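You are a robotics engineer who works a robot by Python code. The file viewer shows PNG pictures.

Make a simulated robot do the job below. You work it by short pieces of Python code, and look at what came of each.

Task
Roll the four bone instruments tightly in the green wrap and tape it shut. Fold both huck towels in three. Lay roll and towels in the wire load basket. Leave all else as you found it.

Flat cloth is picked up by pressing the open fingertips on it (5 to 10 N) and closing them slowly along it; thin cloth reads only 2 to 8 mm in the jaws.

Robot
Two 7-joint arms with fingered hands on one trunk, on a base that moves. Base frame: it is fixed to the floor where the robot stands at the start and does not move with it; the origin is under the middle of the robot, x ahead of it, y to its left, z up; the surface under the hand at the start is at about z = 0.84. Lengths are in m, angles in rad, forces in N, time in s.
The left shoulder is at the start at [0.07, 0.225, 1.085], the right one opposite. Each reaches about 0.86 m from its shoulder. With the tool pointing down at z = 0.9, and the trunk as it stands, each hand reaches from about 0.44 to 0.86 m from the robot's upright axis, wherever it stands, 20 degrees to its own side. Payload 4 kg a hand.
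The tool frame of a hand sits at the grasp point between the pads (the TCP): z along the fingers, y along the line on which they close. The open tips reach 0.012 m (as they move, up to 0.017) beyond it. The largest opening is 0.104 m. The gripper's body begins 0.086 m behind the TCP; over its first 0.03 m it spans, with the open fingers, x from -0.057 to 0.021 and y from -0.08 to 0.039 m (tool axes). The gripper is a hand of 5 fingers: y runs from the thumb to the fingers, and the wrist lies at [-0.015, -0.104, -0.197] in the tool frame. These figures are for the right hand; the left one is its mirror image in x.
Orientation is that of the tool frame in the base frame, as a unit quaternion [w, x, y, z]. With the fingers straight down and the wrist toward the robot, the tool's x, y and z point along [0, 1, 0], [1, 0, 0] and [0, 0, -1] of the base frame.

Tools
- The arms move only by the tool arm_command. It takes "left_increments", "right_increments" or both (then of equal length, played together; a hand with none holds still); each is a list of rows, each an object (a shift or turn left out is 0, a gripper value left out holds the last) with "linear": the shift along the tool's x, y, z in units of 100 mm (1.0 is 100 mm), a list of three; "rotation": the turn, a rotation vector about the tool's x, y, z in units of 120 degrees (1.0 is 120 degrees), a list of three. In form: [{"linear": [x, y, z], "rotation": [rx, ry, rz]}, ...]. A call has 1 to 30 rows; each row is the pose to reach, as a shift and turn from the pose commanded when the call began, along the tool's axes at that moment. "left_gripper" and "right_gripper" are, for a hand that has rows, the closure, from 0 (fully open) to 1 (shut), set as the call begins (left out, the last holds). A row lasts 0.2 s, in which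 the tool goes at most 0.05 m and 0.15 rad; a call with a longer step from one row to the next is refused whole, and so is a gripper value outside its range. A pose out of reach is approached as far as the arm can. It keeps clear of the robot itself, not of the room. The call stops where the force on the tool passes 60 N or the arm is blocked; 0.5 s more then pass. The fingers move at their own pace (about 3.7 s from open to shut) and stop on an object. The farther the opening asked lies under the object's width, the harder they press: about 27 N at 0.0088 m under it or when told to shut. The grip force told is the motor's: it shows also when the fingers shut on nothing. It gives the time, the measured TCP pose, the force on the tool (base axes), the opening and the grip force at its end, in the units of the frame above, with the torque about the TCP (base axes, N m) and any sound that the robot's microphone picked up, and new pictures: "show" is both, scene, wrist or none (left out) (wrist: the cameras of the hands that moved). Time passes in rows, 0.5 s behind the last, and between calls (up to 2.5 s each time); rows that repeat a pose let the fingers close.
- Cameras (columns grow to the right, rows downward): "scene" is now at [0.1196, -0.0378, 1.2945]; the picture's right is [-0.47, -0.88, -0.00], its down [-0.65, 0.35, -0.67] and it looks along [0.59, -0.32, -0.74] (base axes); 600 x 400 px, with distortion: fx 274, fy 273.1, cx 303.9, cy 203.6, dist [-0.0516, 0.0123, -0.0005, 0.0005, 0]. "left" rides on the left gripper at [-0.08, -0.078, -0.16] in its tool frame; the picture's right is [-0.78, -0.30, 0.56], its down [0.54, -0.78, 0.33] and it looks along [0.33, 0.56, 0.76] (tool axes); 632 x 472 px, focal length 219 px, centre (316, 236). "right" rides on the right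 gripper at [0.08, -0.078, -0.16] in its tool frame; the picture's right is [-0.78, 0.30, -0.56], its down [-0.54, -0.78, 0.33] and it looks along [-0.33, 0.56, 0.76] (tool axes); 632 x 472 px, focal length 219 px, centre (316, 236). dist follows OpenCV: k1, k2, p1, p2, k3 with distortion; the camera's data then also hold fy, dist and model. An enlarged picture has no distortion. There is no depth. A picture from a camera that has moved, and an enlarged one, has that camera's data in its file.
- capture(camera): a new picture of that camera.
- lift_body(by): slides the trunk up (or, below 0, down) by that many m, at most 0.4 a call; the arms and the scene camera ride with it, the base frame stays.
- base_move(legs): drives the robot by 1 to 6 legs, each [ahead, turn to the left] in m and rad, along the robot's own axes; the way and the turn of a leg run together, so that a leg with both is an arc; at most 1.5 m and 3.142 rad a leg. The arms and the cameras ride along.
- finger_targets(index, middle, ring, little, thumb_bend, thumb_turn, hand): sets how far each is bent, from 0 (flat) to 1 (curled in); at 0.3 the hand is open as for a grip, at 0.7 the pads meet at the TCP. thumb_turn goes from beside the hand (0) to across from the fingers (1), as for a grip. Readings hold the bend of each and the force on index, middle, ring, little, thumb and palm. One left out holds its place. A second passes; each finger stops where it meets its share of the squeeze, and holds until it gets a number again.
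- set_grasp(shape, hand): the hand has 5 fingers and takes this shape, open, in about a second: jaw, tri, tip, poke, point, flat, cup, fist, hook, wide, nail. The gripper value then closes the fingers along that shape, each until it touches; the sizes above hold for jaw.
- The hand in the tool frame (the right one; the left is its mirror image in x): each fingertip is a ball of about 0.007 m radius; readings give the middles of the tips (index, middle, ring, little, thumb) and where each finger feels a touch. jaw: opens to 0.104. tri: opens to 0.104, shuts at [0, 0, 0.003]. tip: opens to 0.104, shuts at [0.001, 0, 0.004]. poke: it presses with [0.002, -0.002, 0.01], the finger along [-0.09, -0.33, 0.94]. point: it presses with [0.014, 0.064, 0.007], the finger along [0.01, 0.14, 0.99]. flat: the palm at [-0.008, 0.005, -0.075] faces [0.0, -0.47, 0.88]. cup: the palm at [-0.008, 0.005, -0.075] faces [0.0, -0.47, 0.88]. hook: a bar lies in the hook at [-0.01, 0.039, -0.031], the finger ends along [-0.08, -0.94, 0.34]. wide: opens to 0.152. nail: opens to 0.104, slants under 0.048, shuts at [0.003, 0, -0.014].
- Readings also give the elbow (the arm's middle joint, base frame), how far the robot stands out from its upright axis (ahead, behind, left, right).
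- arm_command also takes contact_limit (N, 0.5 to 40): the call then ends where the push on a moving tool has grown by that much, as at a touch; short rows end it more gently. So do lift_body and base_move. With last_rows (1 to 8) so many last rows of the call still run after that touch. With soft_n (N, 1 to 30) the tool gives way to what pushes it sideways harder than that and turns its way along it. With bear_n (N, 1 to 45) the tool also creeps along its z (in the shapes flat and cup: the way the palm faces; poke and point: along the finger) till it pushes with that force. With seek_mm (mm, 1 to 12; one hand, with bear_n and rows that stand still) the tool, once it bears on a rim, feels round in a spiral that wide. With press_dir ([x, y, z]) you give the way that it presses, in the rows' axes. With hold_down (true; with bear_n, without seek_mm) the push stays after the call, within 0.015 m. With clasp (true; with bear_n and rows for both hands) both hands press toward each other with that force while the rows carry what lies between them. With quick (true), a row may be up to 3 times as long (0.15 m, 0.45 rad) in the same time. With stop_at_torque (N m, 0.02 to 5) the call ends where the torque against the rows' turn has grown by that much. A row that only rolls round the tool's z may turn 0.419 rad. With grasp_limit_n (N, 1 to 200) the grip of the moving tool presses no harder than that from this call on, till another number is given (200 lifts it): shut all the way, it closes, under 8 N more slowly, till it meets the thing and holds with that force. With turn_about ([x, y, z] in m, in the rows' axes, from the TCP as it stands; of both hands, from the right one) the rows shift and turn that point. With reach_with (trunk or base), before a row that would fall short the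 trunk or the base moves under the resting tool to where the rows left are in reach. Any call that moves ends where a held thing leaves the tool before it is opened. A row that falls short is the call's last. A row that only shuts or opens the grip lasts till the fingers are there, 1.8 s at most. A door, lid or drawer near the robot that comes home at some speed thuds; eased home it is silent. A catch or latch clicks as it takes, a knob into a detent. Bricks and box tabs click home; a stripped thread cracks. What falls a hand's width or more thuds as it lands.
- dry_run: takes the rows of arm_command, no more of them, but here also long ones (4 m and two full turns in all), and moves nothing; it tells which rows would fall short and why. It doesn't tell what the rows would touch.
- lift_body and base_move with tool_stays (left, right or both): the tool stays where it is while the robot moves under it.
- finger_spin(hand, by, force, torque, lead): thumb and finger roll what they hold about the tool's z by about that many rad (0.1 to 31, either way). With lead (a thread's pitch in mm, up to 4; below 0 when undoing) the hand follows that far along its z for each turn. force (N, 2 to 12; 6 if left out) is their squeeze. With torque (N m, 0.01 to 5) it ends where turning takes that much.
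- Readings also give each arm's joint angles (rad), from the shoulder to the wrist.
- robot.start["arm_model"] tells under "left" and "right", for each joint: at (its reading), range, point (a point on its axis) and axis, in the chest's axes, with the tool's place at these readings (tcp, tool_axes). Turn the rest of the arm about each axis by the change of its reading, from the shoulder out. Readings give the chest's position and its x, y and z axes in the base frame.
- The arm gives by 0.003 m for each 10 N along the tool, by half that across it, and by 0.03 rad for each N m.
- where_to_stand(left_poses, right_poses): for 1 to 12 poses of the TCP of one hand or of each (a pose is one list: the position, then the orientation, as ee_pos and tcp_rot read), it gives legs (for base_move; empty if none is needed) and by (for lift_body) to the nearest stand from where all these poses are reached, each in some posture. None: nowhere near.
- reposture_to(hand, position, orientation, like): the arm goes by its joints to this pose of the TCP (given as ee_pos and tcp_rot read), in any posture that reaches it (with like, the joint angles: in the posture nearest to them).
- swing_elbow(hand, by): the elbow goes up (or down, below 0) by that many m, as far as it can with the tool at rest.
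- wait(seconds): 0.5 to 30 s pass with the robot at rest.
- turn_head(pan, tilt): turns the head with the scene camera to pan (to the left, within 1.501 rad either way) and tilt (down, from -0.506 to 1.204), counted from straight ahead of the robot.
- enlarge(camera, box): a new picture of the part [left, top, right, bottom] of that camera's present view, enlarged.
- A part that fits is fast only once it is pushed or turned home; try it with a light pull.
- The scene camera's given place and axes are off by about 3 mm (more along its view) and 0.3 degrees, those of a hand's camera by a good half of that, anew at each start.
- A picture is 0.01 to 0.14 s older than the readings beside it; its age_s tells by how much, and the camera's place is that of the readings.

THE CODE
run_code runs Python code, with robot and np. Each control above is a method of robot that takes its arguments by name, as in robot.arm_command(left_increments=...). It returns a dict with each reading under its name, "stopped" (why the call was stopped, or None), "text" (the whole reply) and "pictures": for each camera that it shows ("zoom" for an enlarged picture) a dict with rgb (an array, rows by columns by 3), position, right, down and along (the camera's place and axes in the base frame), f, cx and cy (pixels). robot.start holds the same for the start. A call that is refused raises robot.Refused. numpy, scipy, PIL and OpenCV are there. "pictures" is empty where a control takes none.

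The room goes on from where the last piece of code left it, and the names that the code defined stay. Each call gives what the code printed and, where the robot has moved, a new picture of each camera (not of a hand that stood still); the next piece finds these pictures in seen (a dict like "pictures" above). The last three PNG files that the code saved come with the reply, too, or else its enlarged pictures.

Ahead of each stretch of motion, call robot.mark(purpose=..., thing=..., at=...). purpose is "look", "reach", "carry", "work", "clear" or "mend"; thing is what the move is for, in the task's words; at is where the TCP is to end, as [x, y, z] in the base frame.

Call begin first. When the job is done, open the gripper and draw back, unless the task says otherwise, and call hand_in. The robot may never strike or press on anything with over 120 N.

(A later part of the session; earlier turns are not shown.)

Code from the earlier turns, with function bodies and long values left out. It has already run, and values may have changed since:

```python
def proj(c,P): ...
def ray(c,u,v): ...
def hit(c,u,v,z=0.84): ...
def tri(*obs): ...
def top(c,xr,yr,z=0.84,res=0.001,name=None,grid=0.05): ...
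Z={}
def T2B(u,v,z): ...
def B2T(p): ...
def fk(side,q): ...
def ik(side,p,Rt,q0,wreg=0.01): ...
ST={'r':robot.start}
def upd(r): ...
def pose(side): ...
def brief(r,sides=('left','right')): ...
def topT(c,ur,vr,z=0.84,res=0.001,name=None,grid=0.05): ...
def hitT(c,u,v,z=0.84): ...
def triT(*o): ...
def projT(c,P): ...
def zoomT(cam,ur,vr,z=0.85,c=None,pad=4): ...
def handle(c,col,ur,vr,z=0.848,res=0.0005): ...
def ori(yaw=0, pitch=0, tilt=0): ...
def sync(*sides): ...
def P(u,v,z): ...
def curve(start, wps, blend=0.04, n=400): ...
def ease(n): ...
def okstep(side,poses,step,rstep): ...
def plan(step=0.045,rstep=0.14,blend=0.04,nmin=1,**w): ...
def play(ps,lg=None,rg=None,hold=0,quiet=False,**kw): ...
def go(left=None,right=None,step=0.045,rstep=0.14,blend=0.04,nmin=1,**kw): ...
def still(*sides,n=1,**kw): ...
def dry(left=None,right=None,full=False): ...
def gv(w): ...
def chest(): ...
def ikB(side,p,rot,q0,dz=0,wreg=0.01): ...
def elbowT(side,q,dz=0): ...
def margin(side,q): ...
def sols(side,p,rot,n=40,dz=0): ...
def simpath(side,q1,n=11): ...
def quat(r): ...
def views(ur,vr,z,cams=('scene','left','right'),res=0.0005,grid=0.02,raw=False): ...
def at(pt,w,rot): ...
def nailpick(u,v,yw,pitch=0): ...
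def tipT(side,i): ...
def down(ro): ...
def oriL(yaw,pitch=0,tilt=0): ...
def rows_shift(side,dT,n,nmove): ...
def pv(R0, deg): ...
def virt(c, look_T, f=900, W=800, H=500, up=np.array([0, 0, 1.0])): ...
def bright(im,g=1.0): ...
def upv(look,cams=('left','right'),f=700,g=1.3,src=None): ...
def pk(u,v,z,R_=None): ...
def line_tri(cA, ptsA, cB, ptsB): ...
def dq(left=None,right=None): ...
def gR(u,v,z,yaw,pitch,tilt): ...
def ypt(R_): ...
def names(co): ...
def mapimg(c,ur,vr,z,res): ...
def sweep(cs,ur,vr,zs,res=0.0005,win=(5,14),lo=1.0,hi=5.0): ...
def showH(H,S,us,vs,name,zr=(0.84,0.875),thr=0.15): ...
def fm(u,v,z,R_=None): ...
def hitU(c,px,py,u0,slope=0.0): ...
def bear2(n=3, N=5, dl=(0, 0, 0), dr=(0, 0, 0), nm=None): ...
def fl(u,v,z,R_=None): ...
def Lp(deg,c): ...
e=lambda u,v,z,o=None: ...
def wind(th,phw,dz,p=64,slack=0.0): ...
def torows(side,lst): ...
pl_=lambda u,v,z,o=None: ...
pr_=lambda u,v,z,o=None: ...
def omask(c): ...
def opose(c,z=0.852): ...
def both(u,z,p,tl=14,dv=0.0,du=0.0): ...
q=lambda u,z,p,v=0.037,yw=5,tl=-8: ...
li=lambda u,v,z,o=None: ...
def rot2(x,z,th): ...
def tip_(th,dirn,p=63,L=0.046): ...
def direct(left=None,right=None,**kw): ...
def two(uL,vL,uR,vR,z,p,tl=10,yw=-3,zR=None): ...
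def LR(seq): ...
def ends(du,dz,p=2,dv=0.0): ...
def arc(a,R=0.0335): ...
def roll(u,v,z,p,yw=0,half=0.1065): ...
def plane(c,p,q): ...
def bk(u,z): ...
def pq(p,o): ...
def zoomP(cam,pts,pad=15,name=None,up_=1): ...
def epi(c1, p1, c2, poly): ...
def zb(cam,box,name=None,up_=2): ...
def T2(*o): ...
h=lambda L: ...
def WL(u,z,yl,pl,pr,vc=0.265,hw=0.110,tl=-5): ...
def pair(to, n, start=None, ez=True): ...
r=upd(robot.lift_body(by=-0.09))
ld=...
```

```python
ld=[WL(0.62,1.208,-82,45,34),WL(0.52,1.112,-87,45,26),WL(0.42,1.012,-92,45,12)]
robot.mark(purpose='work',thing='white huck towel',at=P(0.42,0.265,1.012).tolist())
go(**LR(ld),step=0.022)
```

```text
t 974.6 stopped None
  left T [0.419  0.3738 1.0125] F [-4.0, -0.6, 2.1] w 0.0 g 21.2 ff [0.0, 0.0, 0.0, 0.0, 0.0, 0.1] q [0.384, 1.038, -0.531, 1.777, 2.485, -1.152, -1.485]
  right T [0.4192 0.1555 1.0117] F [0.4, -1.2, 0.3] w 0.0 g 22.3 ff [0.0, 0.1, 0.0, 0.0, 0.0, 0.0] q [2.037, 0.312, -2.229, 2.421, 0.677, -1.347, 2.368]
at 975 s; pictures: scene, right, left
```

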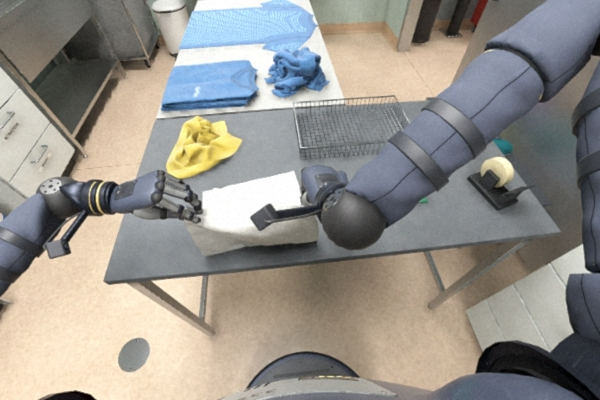

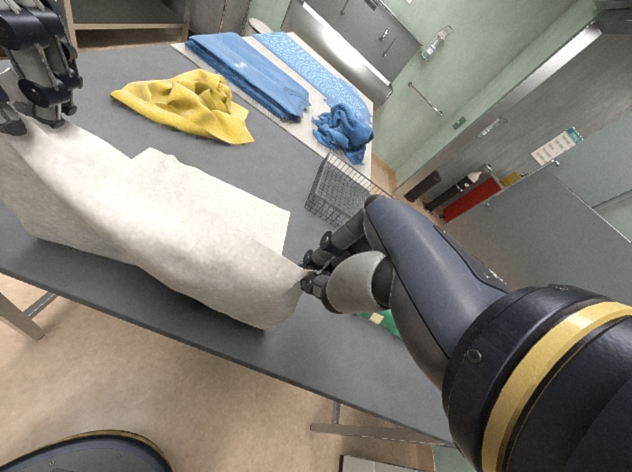

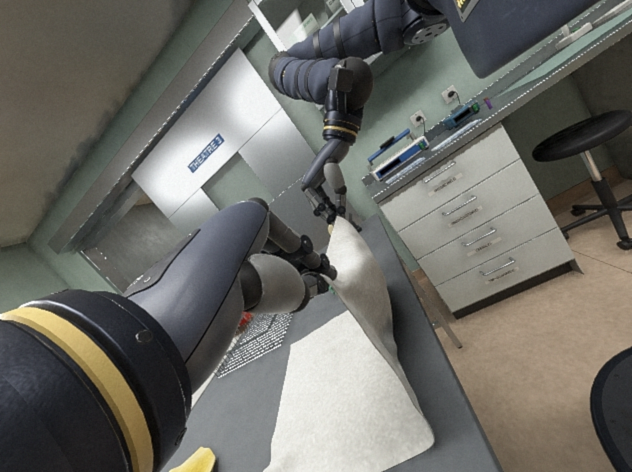

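```python
zb('scene',[175,155,335,265]); zb('right',[0,100,330,350]); zb('left',[250,200,480,472]);
```

```text
at 975 s; pictures: v_scene.png, v_right.png, v_left.png
```

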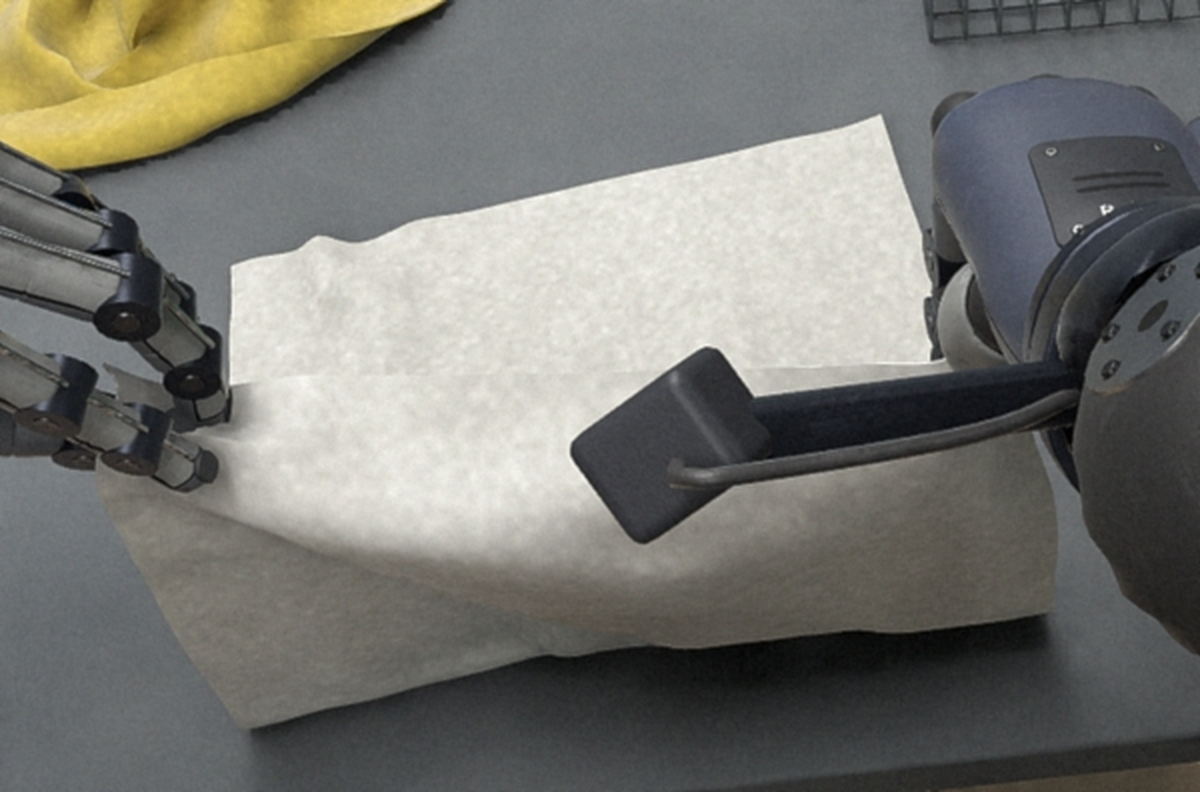

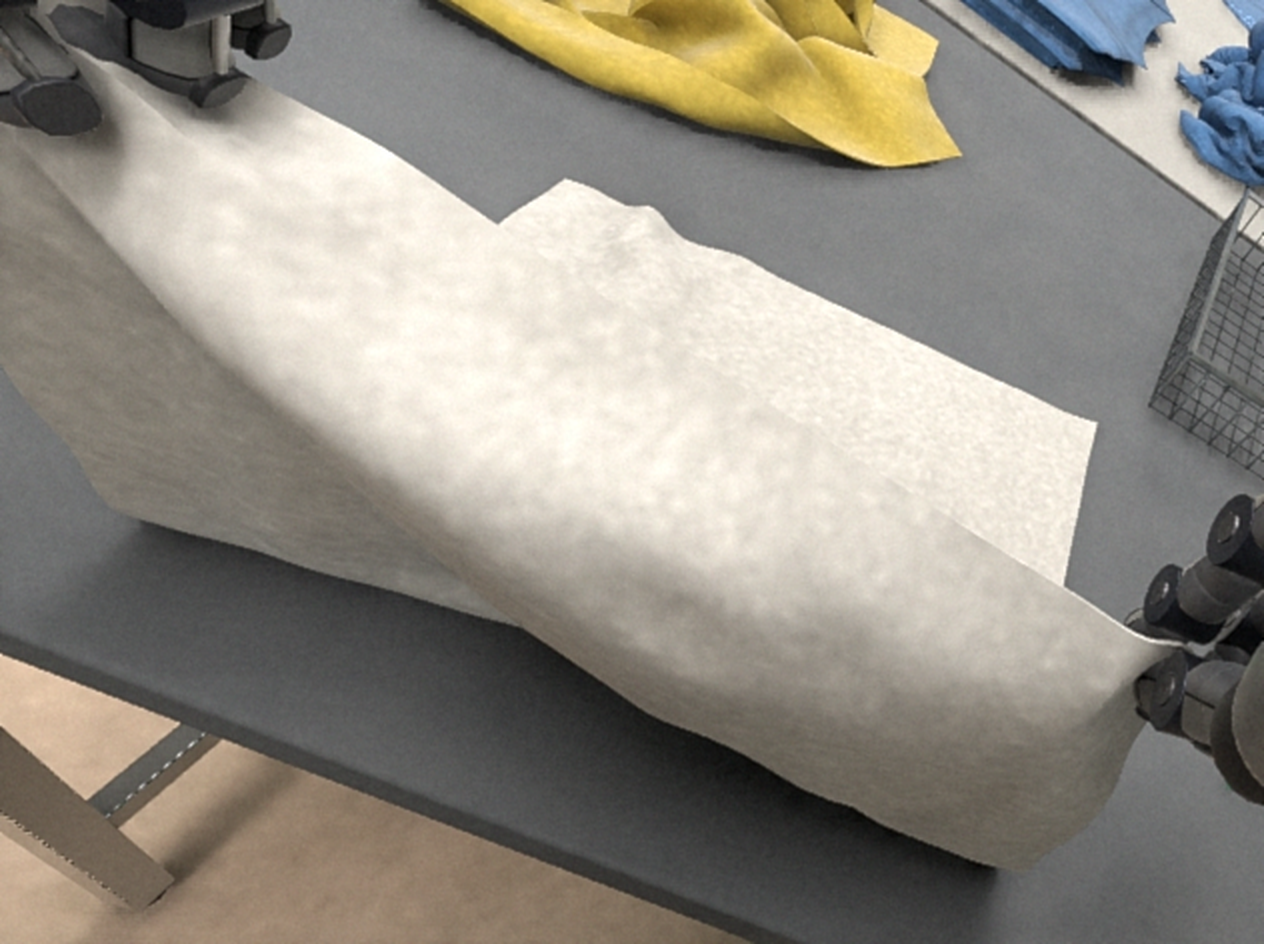

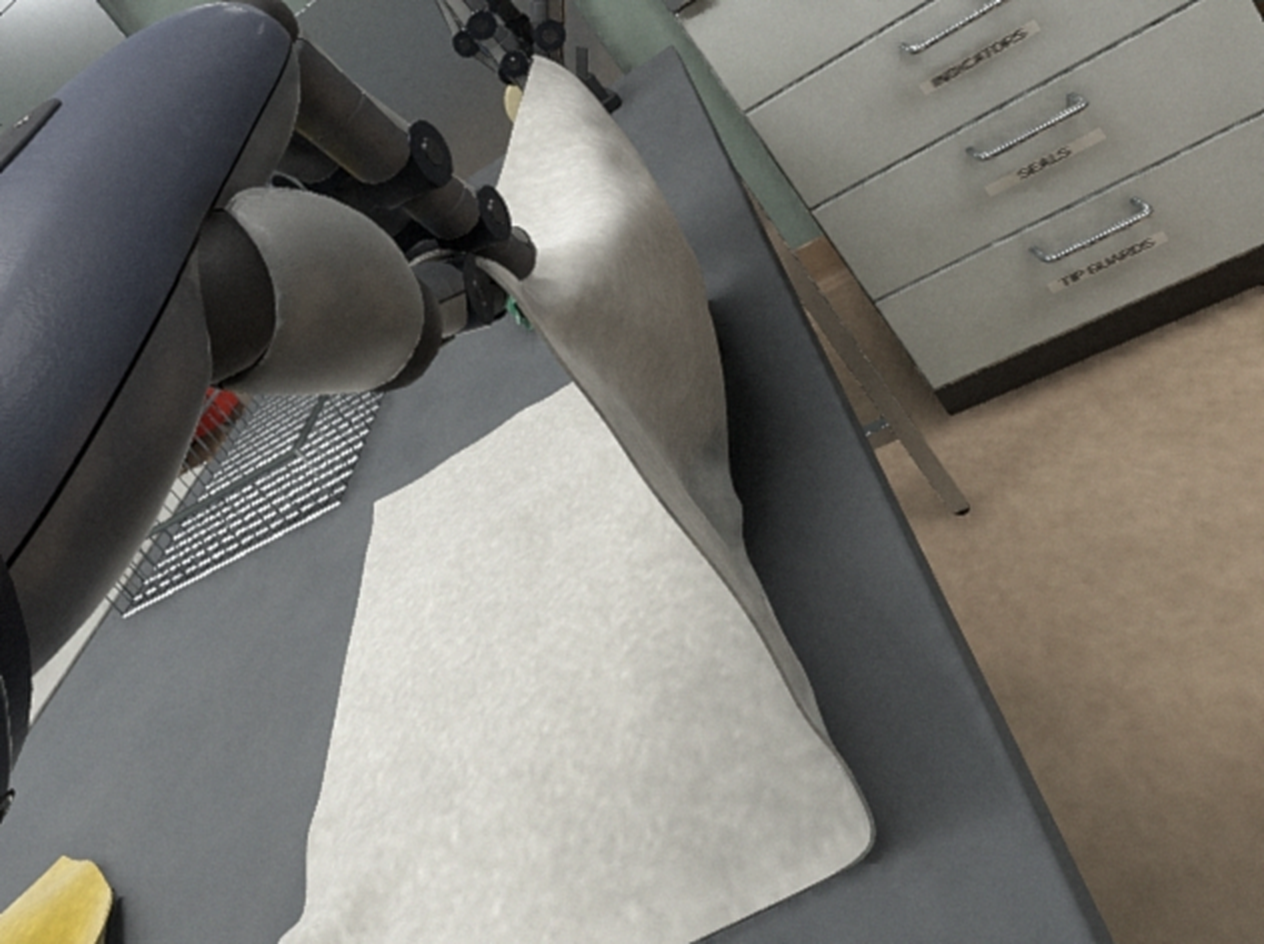

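```python
print('FR',T2(('scene',881,115),('right',1097,423),('left',375,502)))
print('FL',T2(('scene',231,266),('right',565,179)))
print('touch L',T2(('scene',250,727),('left',862,860)), 'touch R',T2(('scene',1050,612),('right',1005,870)))
H2=lambda c,x,y,z=0.842: hitT(Z[c],x/2,y/2,z)
print(H2('scene',881,115),H2('scene',231,266),H2('scene',550,195),H2('scene',230,380),H2('scene',930,350),H2('left',700,940),H2('left',570,385))
```

```text
FR (array([0.6701, 0.1647, 0.8425]), array([0.0031, 0.0037, 0.0009]))
FL (array([0.5899, 0.4101, 0.8756]), array([0.0008, 0.0008]))
touch L (array([0.4241, 0.4002, 0.832 ]), array([0.0014, 0.0014])) touch R (array([0.4279, 0.1271, 0.8426]), array([0.0019, 0.0019]))
[0.6675 0.1626 0.842 ] [0.617 0.423 0.842] [0.6394 0.2991 0.842 ] [0.5616 0.4179 0.842 ] [0.5456 0.1552 0.842 ] [0.4685 0.4133 0.842 ] [0.5181 0.1499 0.842 ]
at 975 s; pictures: none, as the robot has not moved
```

```python
def WW(uL,vL,zL,yl,pl,uR,vR,zR,yr,pr,tl=-5): return (P(uL,vL,zL),ori(yl,pl,0)),(P(uR,vR,zR),ori(yr,pr,tl))
f1=[WW(0.378,0.374,0.962,-92,46,0.400,0.154,0.972,4,0),
    WW(0.405,0.378,0.925,-88,48,0.440,0.158,0.935,5,-20),
    WW(0.440,0.383,0.892,-86,50,0.482,0.164,0.897,6,-36),
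    WW(0.462,0.387,0.868,-84,50,0.506,0.168,0.868,6,-45)]
d=dq(**LR(f1)); print(d)
if 'every' in d:
    seq=[];st=None
    for w,n in zip(f1,(5,5,5,5)):
        s=pair(w,n,start=st,ez=False); seq+=s; st=s[-1]
    robot.mark(purpose='work',thing='white huck towel',at=P(0.484,0.277,0.868).tolist())
    direct(**LR(seq))
    zb('scene',[175,155,335,275]);
```

```text
every row is in reach
t 979.2 stopped None
  left T [0.462  0.3866 0.8679] F [-2.3, -1.4, 0.6] w 0.0 g 21.3 ff [0.1, 0.0, 0.0, 0.0, 0.1, 0.0] q [0.318, 0.768, -0.565, 1.293, 2.454, -1.267, -1.843]
  right T [0.506  0.1677 0.8683] F [-0.8, 0.3, 0.4] w 0.0 g 22.3 ff [0.0, 0.0, 0.0, 0.0, 0.0, 0.0] q [1.525, 0.182, -2.056, 1.143, 1.911, -1.159, 0.801]
at 979 s; pictures: scene, right, left, v_scene.png
```

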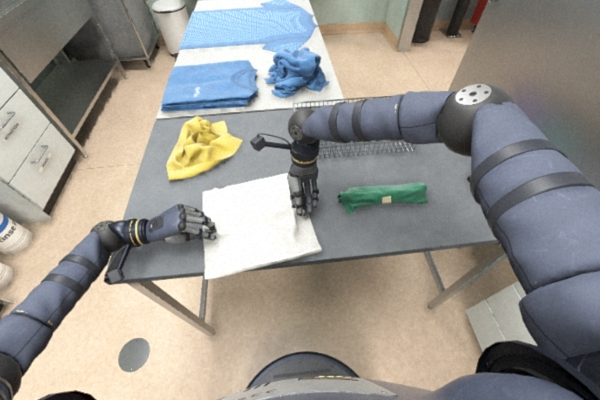

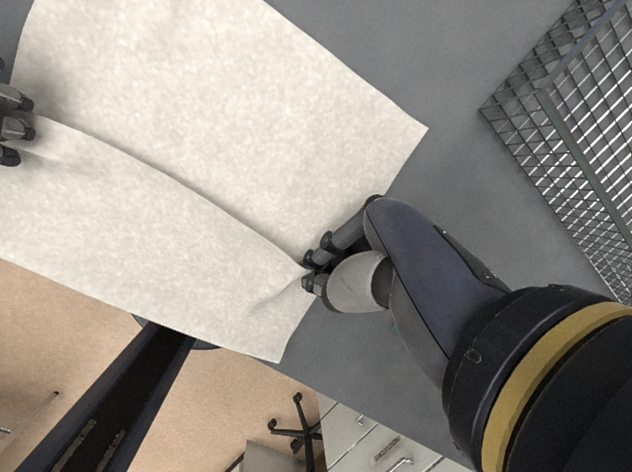

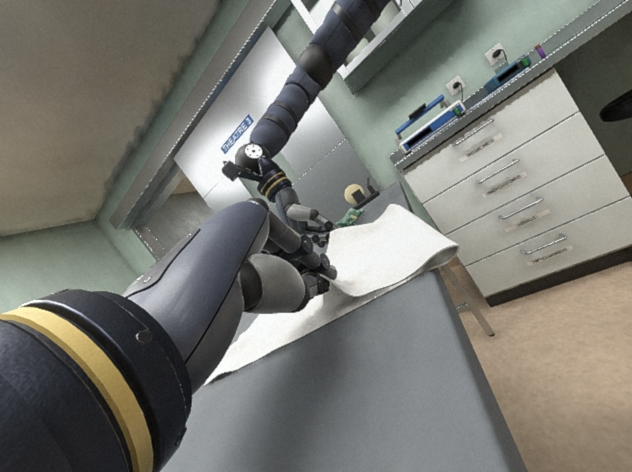

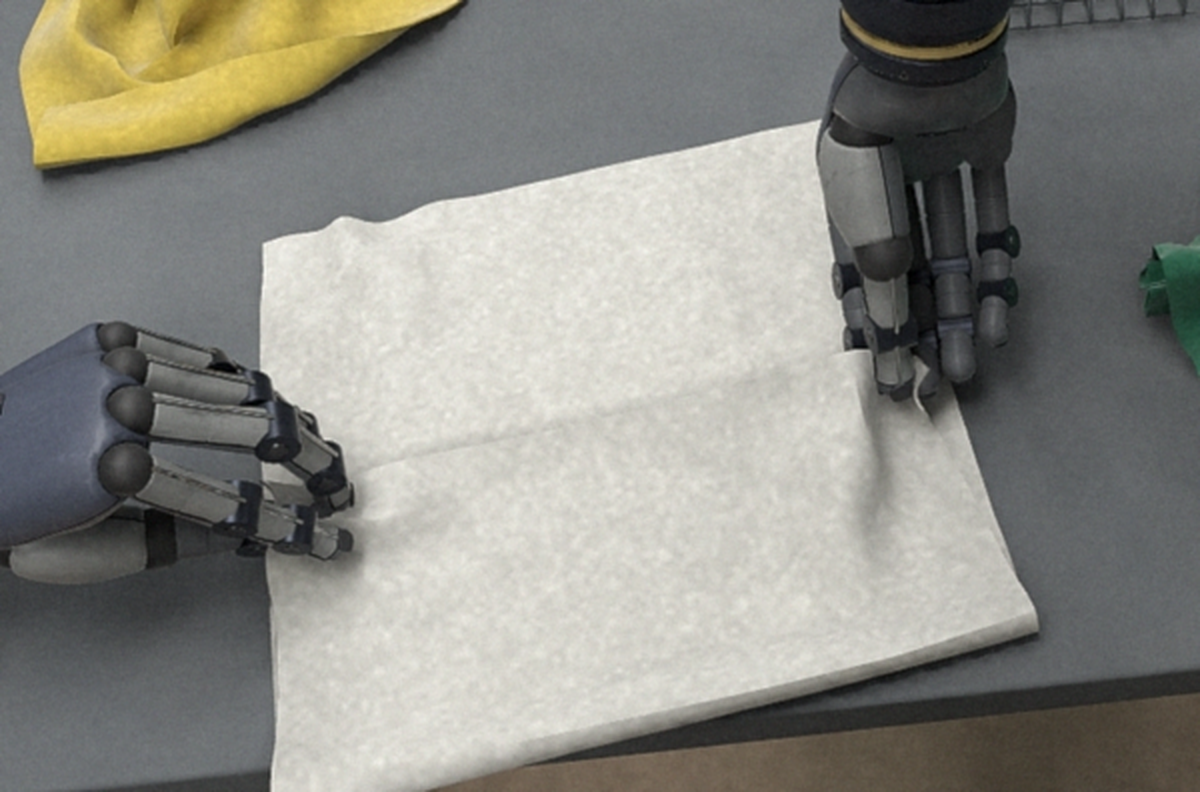

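```python
zb('scene',[175,160,345,290]); topT(Z['scene'],(0.32,0.70),(0.08,0.47),z=0.845,res=0.0005,name='v_top.png',grid=0.02)
zb('left',[280,190,480,340]);
```

```text
at 980 s; pictures: v_scene.png, v_top.png, v_left.png
```

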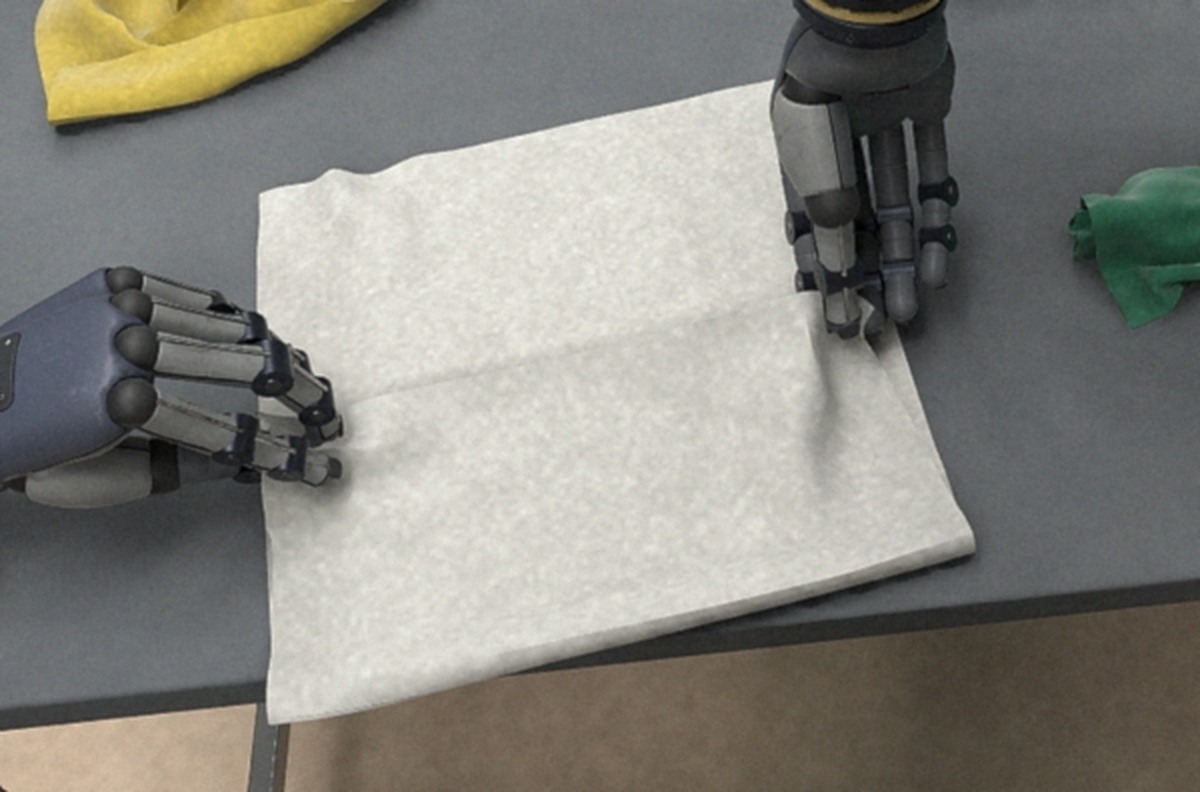

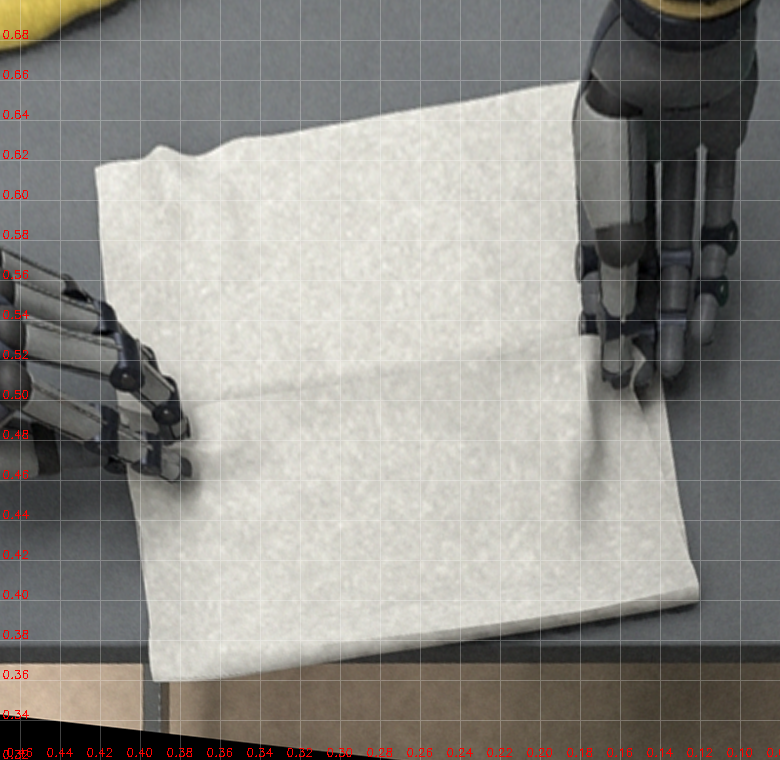

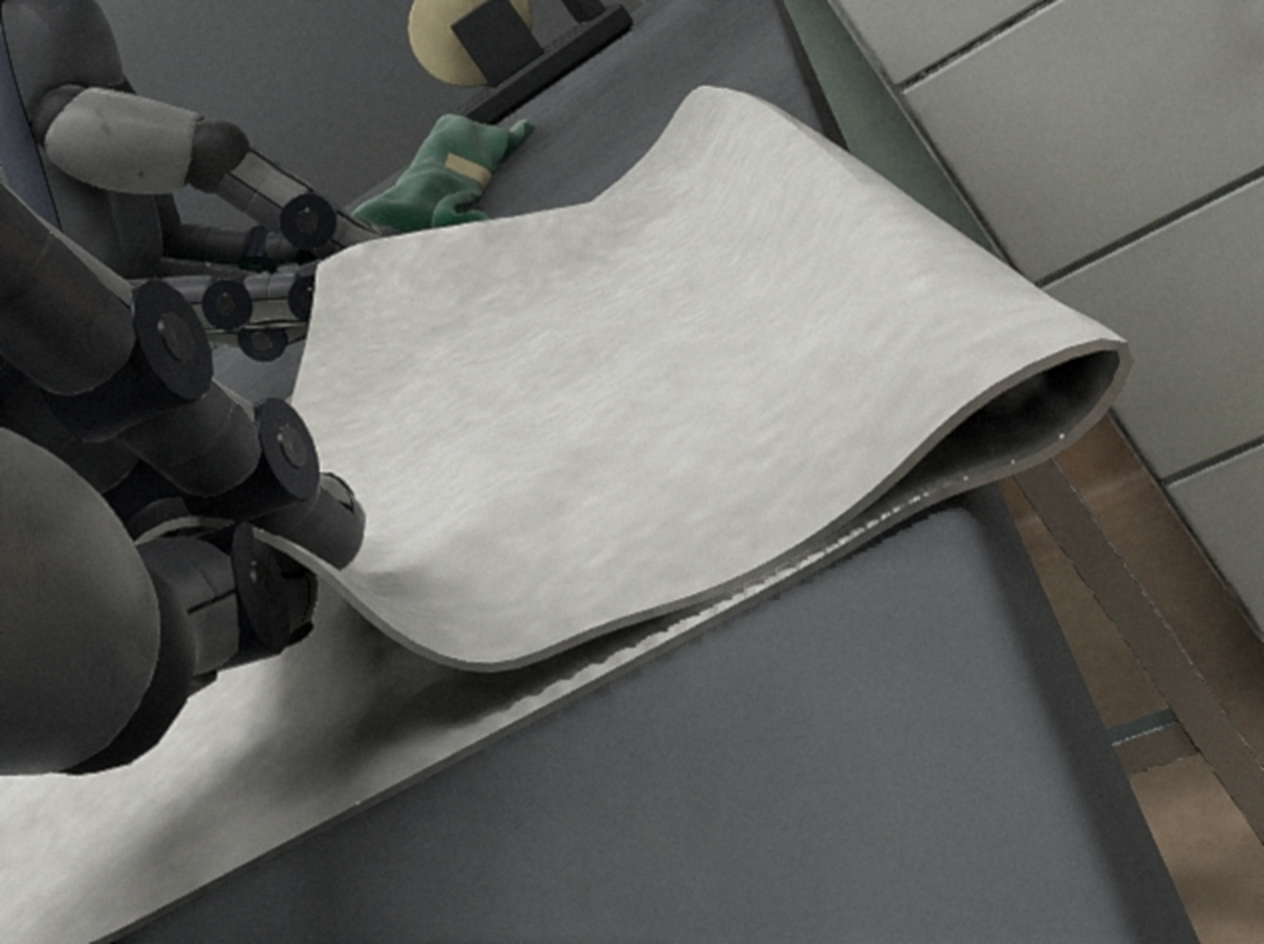

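```python
robot.mark(purpose='clear',thing='white huck towel',at=P(0.50,0.29,0.885).tolist())
a=[WW(0.462,0.387,0.869,-84,50,0.506,0.168,0.869,6,-45),WW(0.463,0.390,0.871,-84,50,0.508,0.168,0.871,6,-45),WW(0.464,0.396,0.872,-84,50,0.513,0.168,0.872,6,-45),WW(0.466,0.408,0.874,-84,50,0.524,0.168,0.874,6,-45),WW(0.468,0.424,0.878,-84,48,0.540,0.169,0.878,6,-43)]
direct(**LR(a),lg=gv(0.014),rg=gv(0.014))
robot.mark(purpose='reach',thing='white huck towel',at=P(0.605,0.288,0.885).tolist())
Lp=[(P(0.49,0.45,0.905),ori(-65,35,0)),(P(0.56,0.42,0.91),ori(-15,10,4)),(P(0.585,0.395,0.885),ori(8,2,4))]
Rp=[(P(0.575,0.172,0.90),ori(6,-28,-5)),(P(0.615,0.178,0.90),ori(8,-5,-4)),(P(0.625,0.181,0.885),ori(8,2,-4))]
d=dq(left=Lp,right=Rp); print(d)
if 'every' in d: go(left=Lp,right=Rp,step=0.03,lg=gv(0.042),rg=gv(0.042))
zb('scene',[175,150,345,290]); topT(Z['scene'],(0.32,0.70),(0.08,0.47),z=0.845,res=0.0005,name='v_top.png',grid=0.02)
```

```text
t 981.6 stopped None
  left T [0.4679 0.4244 0.8785] F [-1.7, -1.8, -1.6] w 0.0156 g 0.1 ff [0.0, 0.0, 0.0, 0.0, 0.0, 0.0] q [0.34, 0.833, -0.559, 1.264, 2.48, -1.314, -1.841]
  right T [0.5401 0.1689 0.8783] F [-2.7, 1.4, -0.4] w 0.0152 g 0.1 ff [0.1, 0.0, 0.0, 0.0, 0.1, 0.0] q [1.532, 0.131, -2.056, 1.005, 1.946, -1.175, 0.716]
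every row is in reach
t 985.1 stopped None
  left T [0.5848 0.395  0.8836] F [-3.2, 0.7, 0.7] w 0.0424 g 0.1 ff [0.0, 0.0, 0.1, 0.0, 0.0, 0.1] q [0.724, 0.705, -0.944, 1.777, 0.428, -1.262, 1.061]
  right T [0.6242 0.1806 0.8854] F [-1.6, 1.6, 0.0] w 0.0408 g 0.0 ff [0.1, 0.0, 0.1, 0.0, 0.0, 0.0] q [1.593, 0.262, -2.135, 1.438, 0.848, -0.74, 1.56]
at 985 s; pictures: scene, right, left, v_scene.png, v_top.png
```

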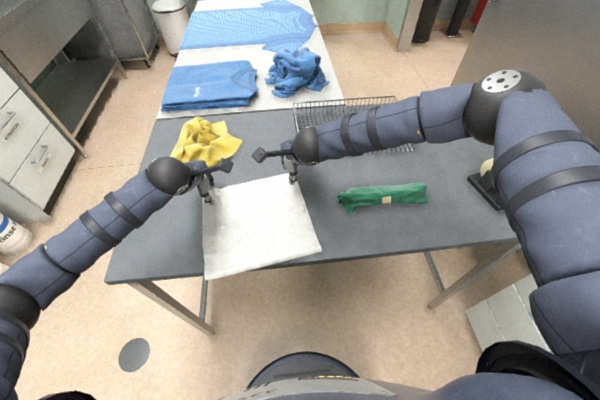

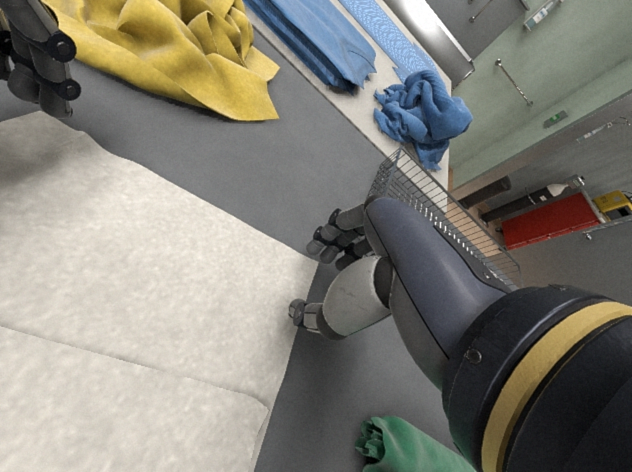

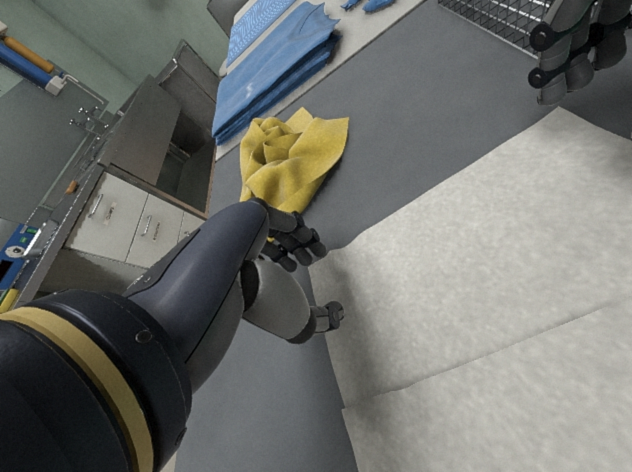

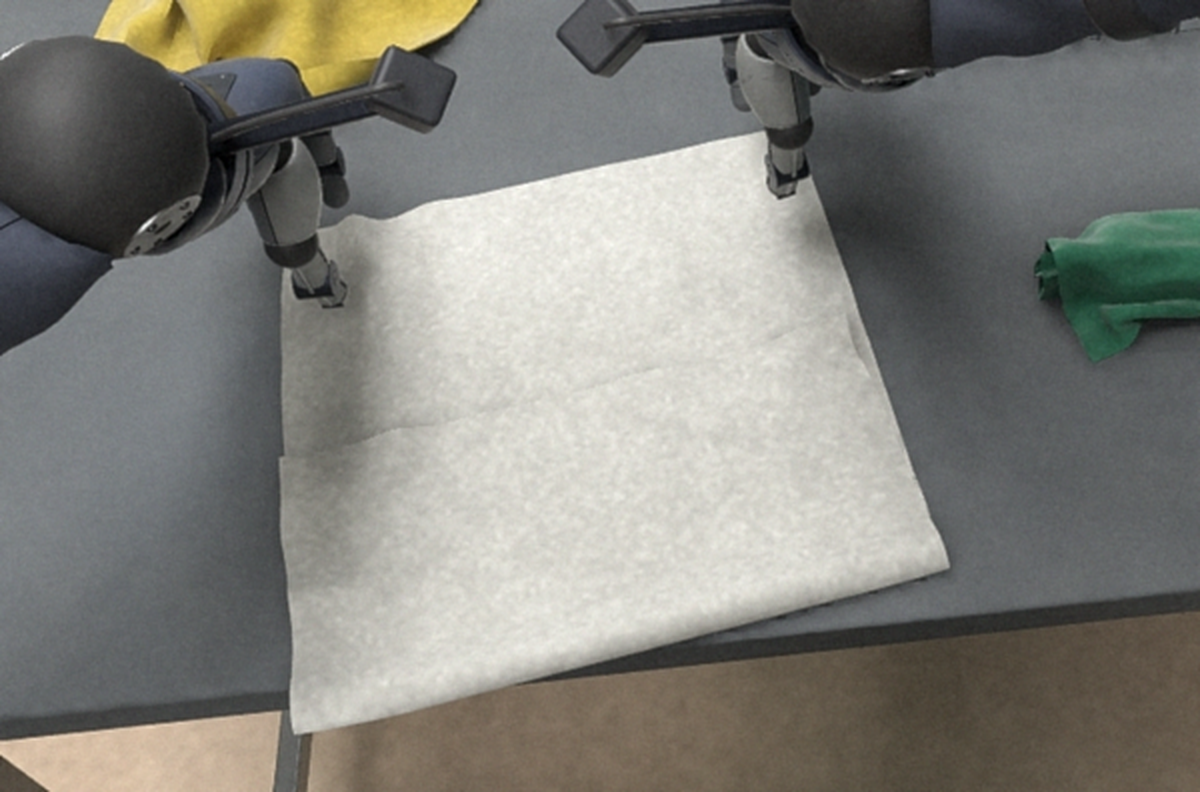

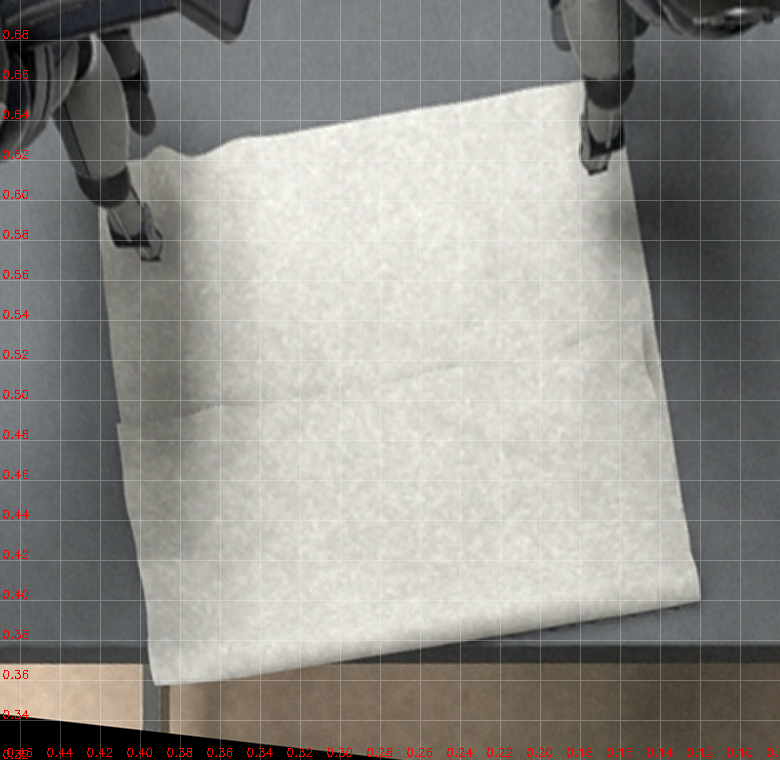

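```python
robot.mark(purpose='reach',thing='white huck towel',at=P(0.603,0.288,0.853).tolist())
go(left=[(P(0.584,0.395,0.857),ori(8,2,4))],right=[(P(0.622,0.181,0.857),ori(8,2,-4))],step=0.012)
still('left','right',n=5,bear_n=8.5)
print([tipT(s,i).round(4) for s in ('left','right') for i in (0,1,4)])
still('left','right',n=14,bear_n=8.5,lg=1.0,rg=1.0,grasp_limit_n=7)
still('left','right',n=3,bear_n=5,lg=1.0,rg=1.0,grasp_limit_n=25); sync()
zb('left',[270,210,410,340]); zb('right',[230,210,370,340]);
```

```text
t 986.1 stopped None
  left T [0.5842 0.3942 0.8564] F [-1.4, 0.1, 2.2] w 0.0424 g 0.1 ff [0.1, 0.0, 0.0, 0.0, 0.0, 0.0] q [0.684, 0.691, -0.953, 1.731, 0.393, -1.201, 1.07]
  right T [0.6228 0.1814 0.8565] F [-0.9, -0.1, 0.5] w 0.0408 g 0.1 ff [0.1, 0.0, 0.0, 0.0, 0.1, 0.0] q [1.524, 0.248, -2.131, 1.391, 0.785, -0.726, 1.585]
t 987.4 stopped None
  left T [0.5833 0.3949 0.8533] F [-1.9, -0.4, 7.5] w 0.0428 g 0.0 ff [0.0, 0.1, 0.0, 0.1, 0.0, 0.0] q [0.681, 0.686, -0.956, 1.721, 0.382, -1.194, 1.068]
  right T [0.6219 0.1812 0.8534] F [-0.9, -0.2, 7.8] w 0.0428 g 0.1 ff [0.1, 0.0, 0.1, 0.1, 0.0, 0.0] q [1.511, 0.25, -2.128, 1.382, 0.777, -0.714, 1.587]
[array([0.612 , 0.3921, 0.8503]), array([0.6092, 0.4095, 0.8496]), array([0.5543, 0.391 , 0.8498]), array([0.649 , 0.191 , 0.8508]), array([0.6512, 0.1742, 0.8496]), array([0.593 , 0.1775, 0.8494])]
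t 992.5 stopped None
  left T [0.5836 0.394  0.8536] F [-1.9, 0.2, 7.7] w 0.0 g 6.8 ff [0.0, 0.0, 0.0, 0.0, 0.1, 0.0] q [0.679, 0.684, -0.956, 1.719, 0.375, -1.19, 1.07]
  right T [0.6215 0.1822 0.8531] F [-3.7, 0.4, 7.9] w 0.0 g 7.1 ff [0.0, 0.1, 0.1, 0.0, 0.0, 0.1] q [1.506, 0.25, -2.124, 1.381, 0.768, -0.717, 1.59]
t 993.6 stopped None
  left T [0.5834 0.3939 0.853 ] F [-2.7, -1.1, 4.1] w 0.0 g 25.5 ff [0.1, 0.0, 0.0, 0.0, 0.1, 0.0] q [0.677, 0.686, -0.956, 1.723, 0.375, -1.194, 1.072]
  right T [0.6217 0.1823 0.8529] F [-1.4, 0.5, 4.1] w 0.0 g 25.2 ff [0.0, 0.1, 0.0, 0.0, 0.0, 0.0] q [1.508, 0.251, -2.122, 1.386, 0.764, -0.719, 1.592]
at 994 s; pictures: scene, right, left, v_left.png, v_right.png
```

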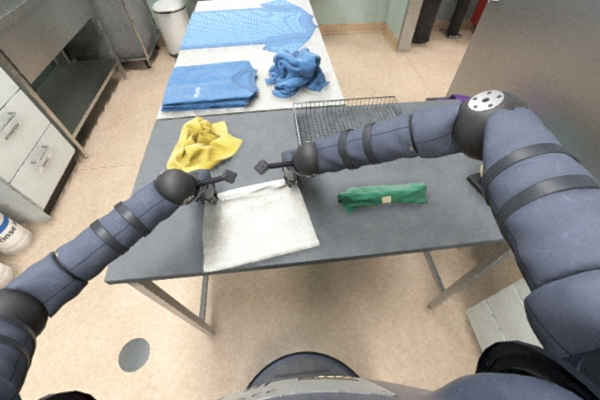

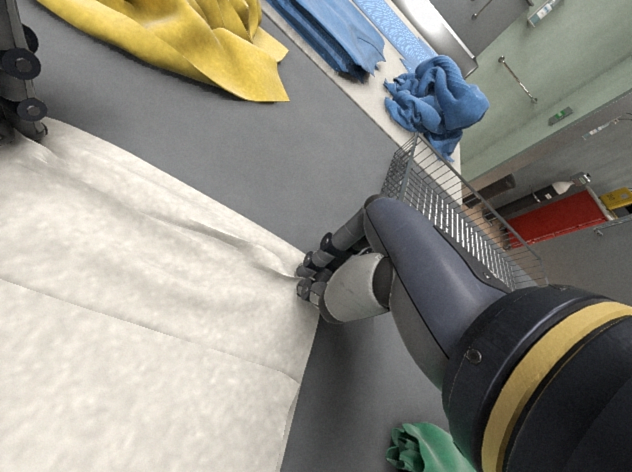

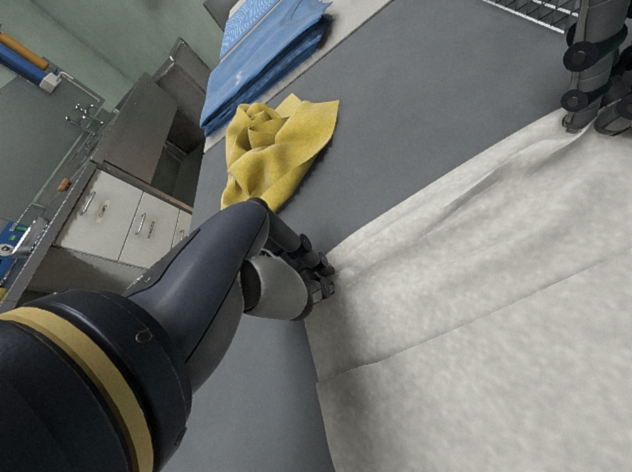

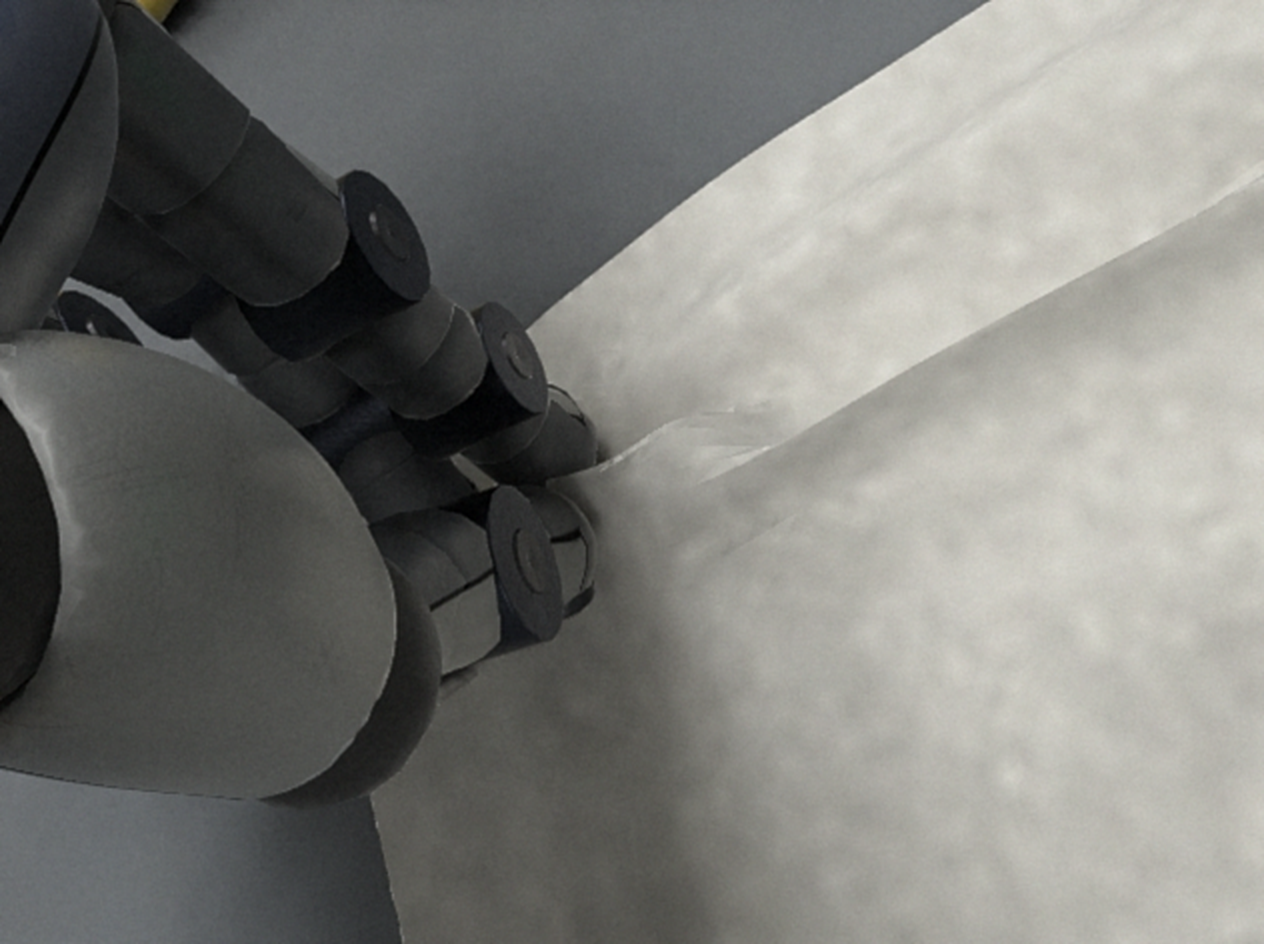

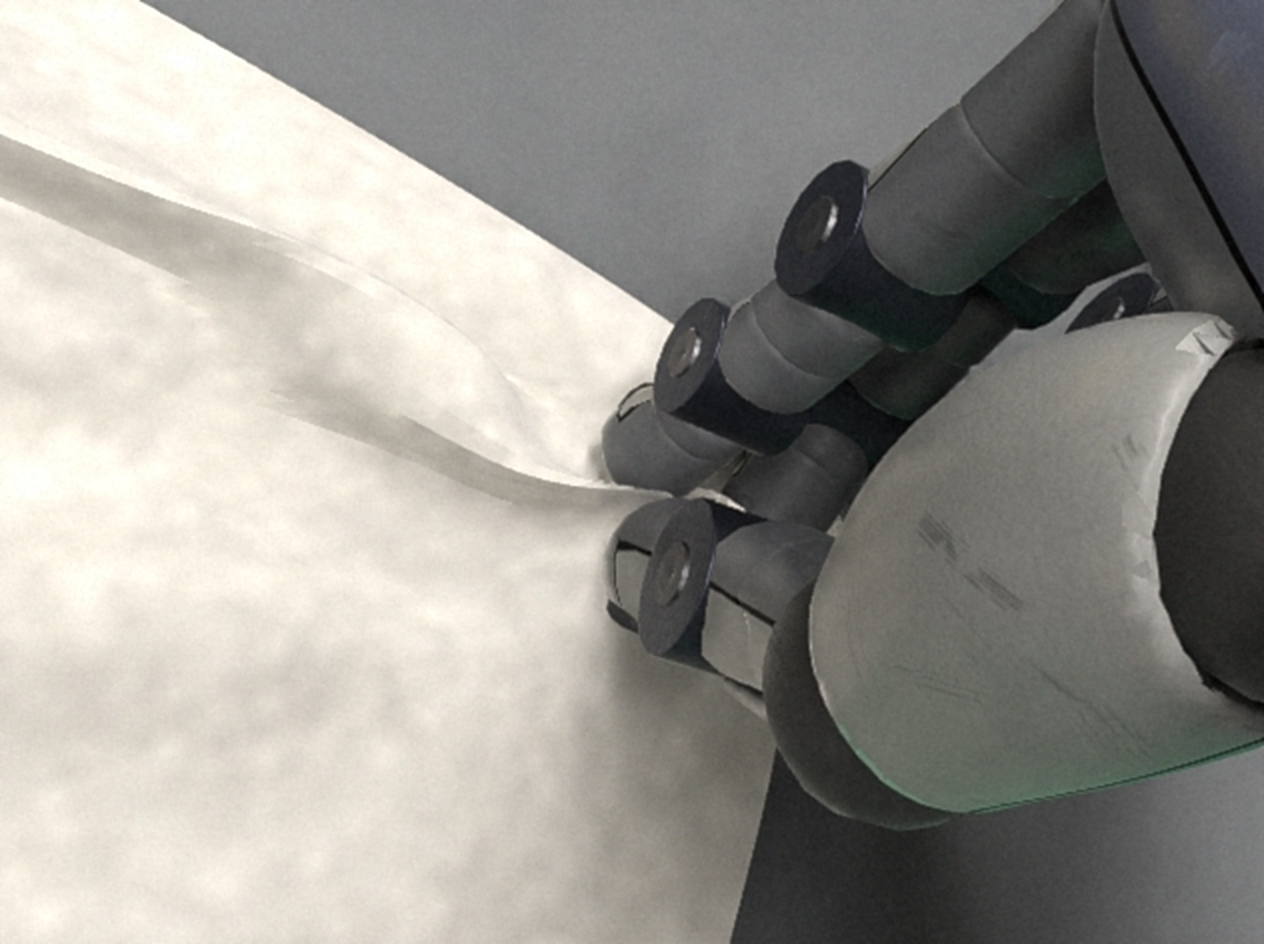

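```python
zb('scene',[175,150,345,290]); topT(Z['scene'],(0.32,0.70),(0.08,0.47),z=0.845,res=0.0005,name='v_top.png',grid=0.02)
c=robot.capture(camera='right')['pictures']['right']; topT(c,(0.46,0.70),(0.10,0.44),z=0.845,res=0.0004,name='v_top2.png',grid=0.02)
```

```text
at 994 s; pictures: v_scene.png, v_top.png, v_top2.png
```

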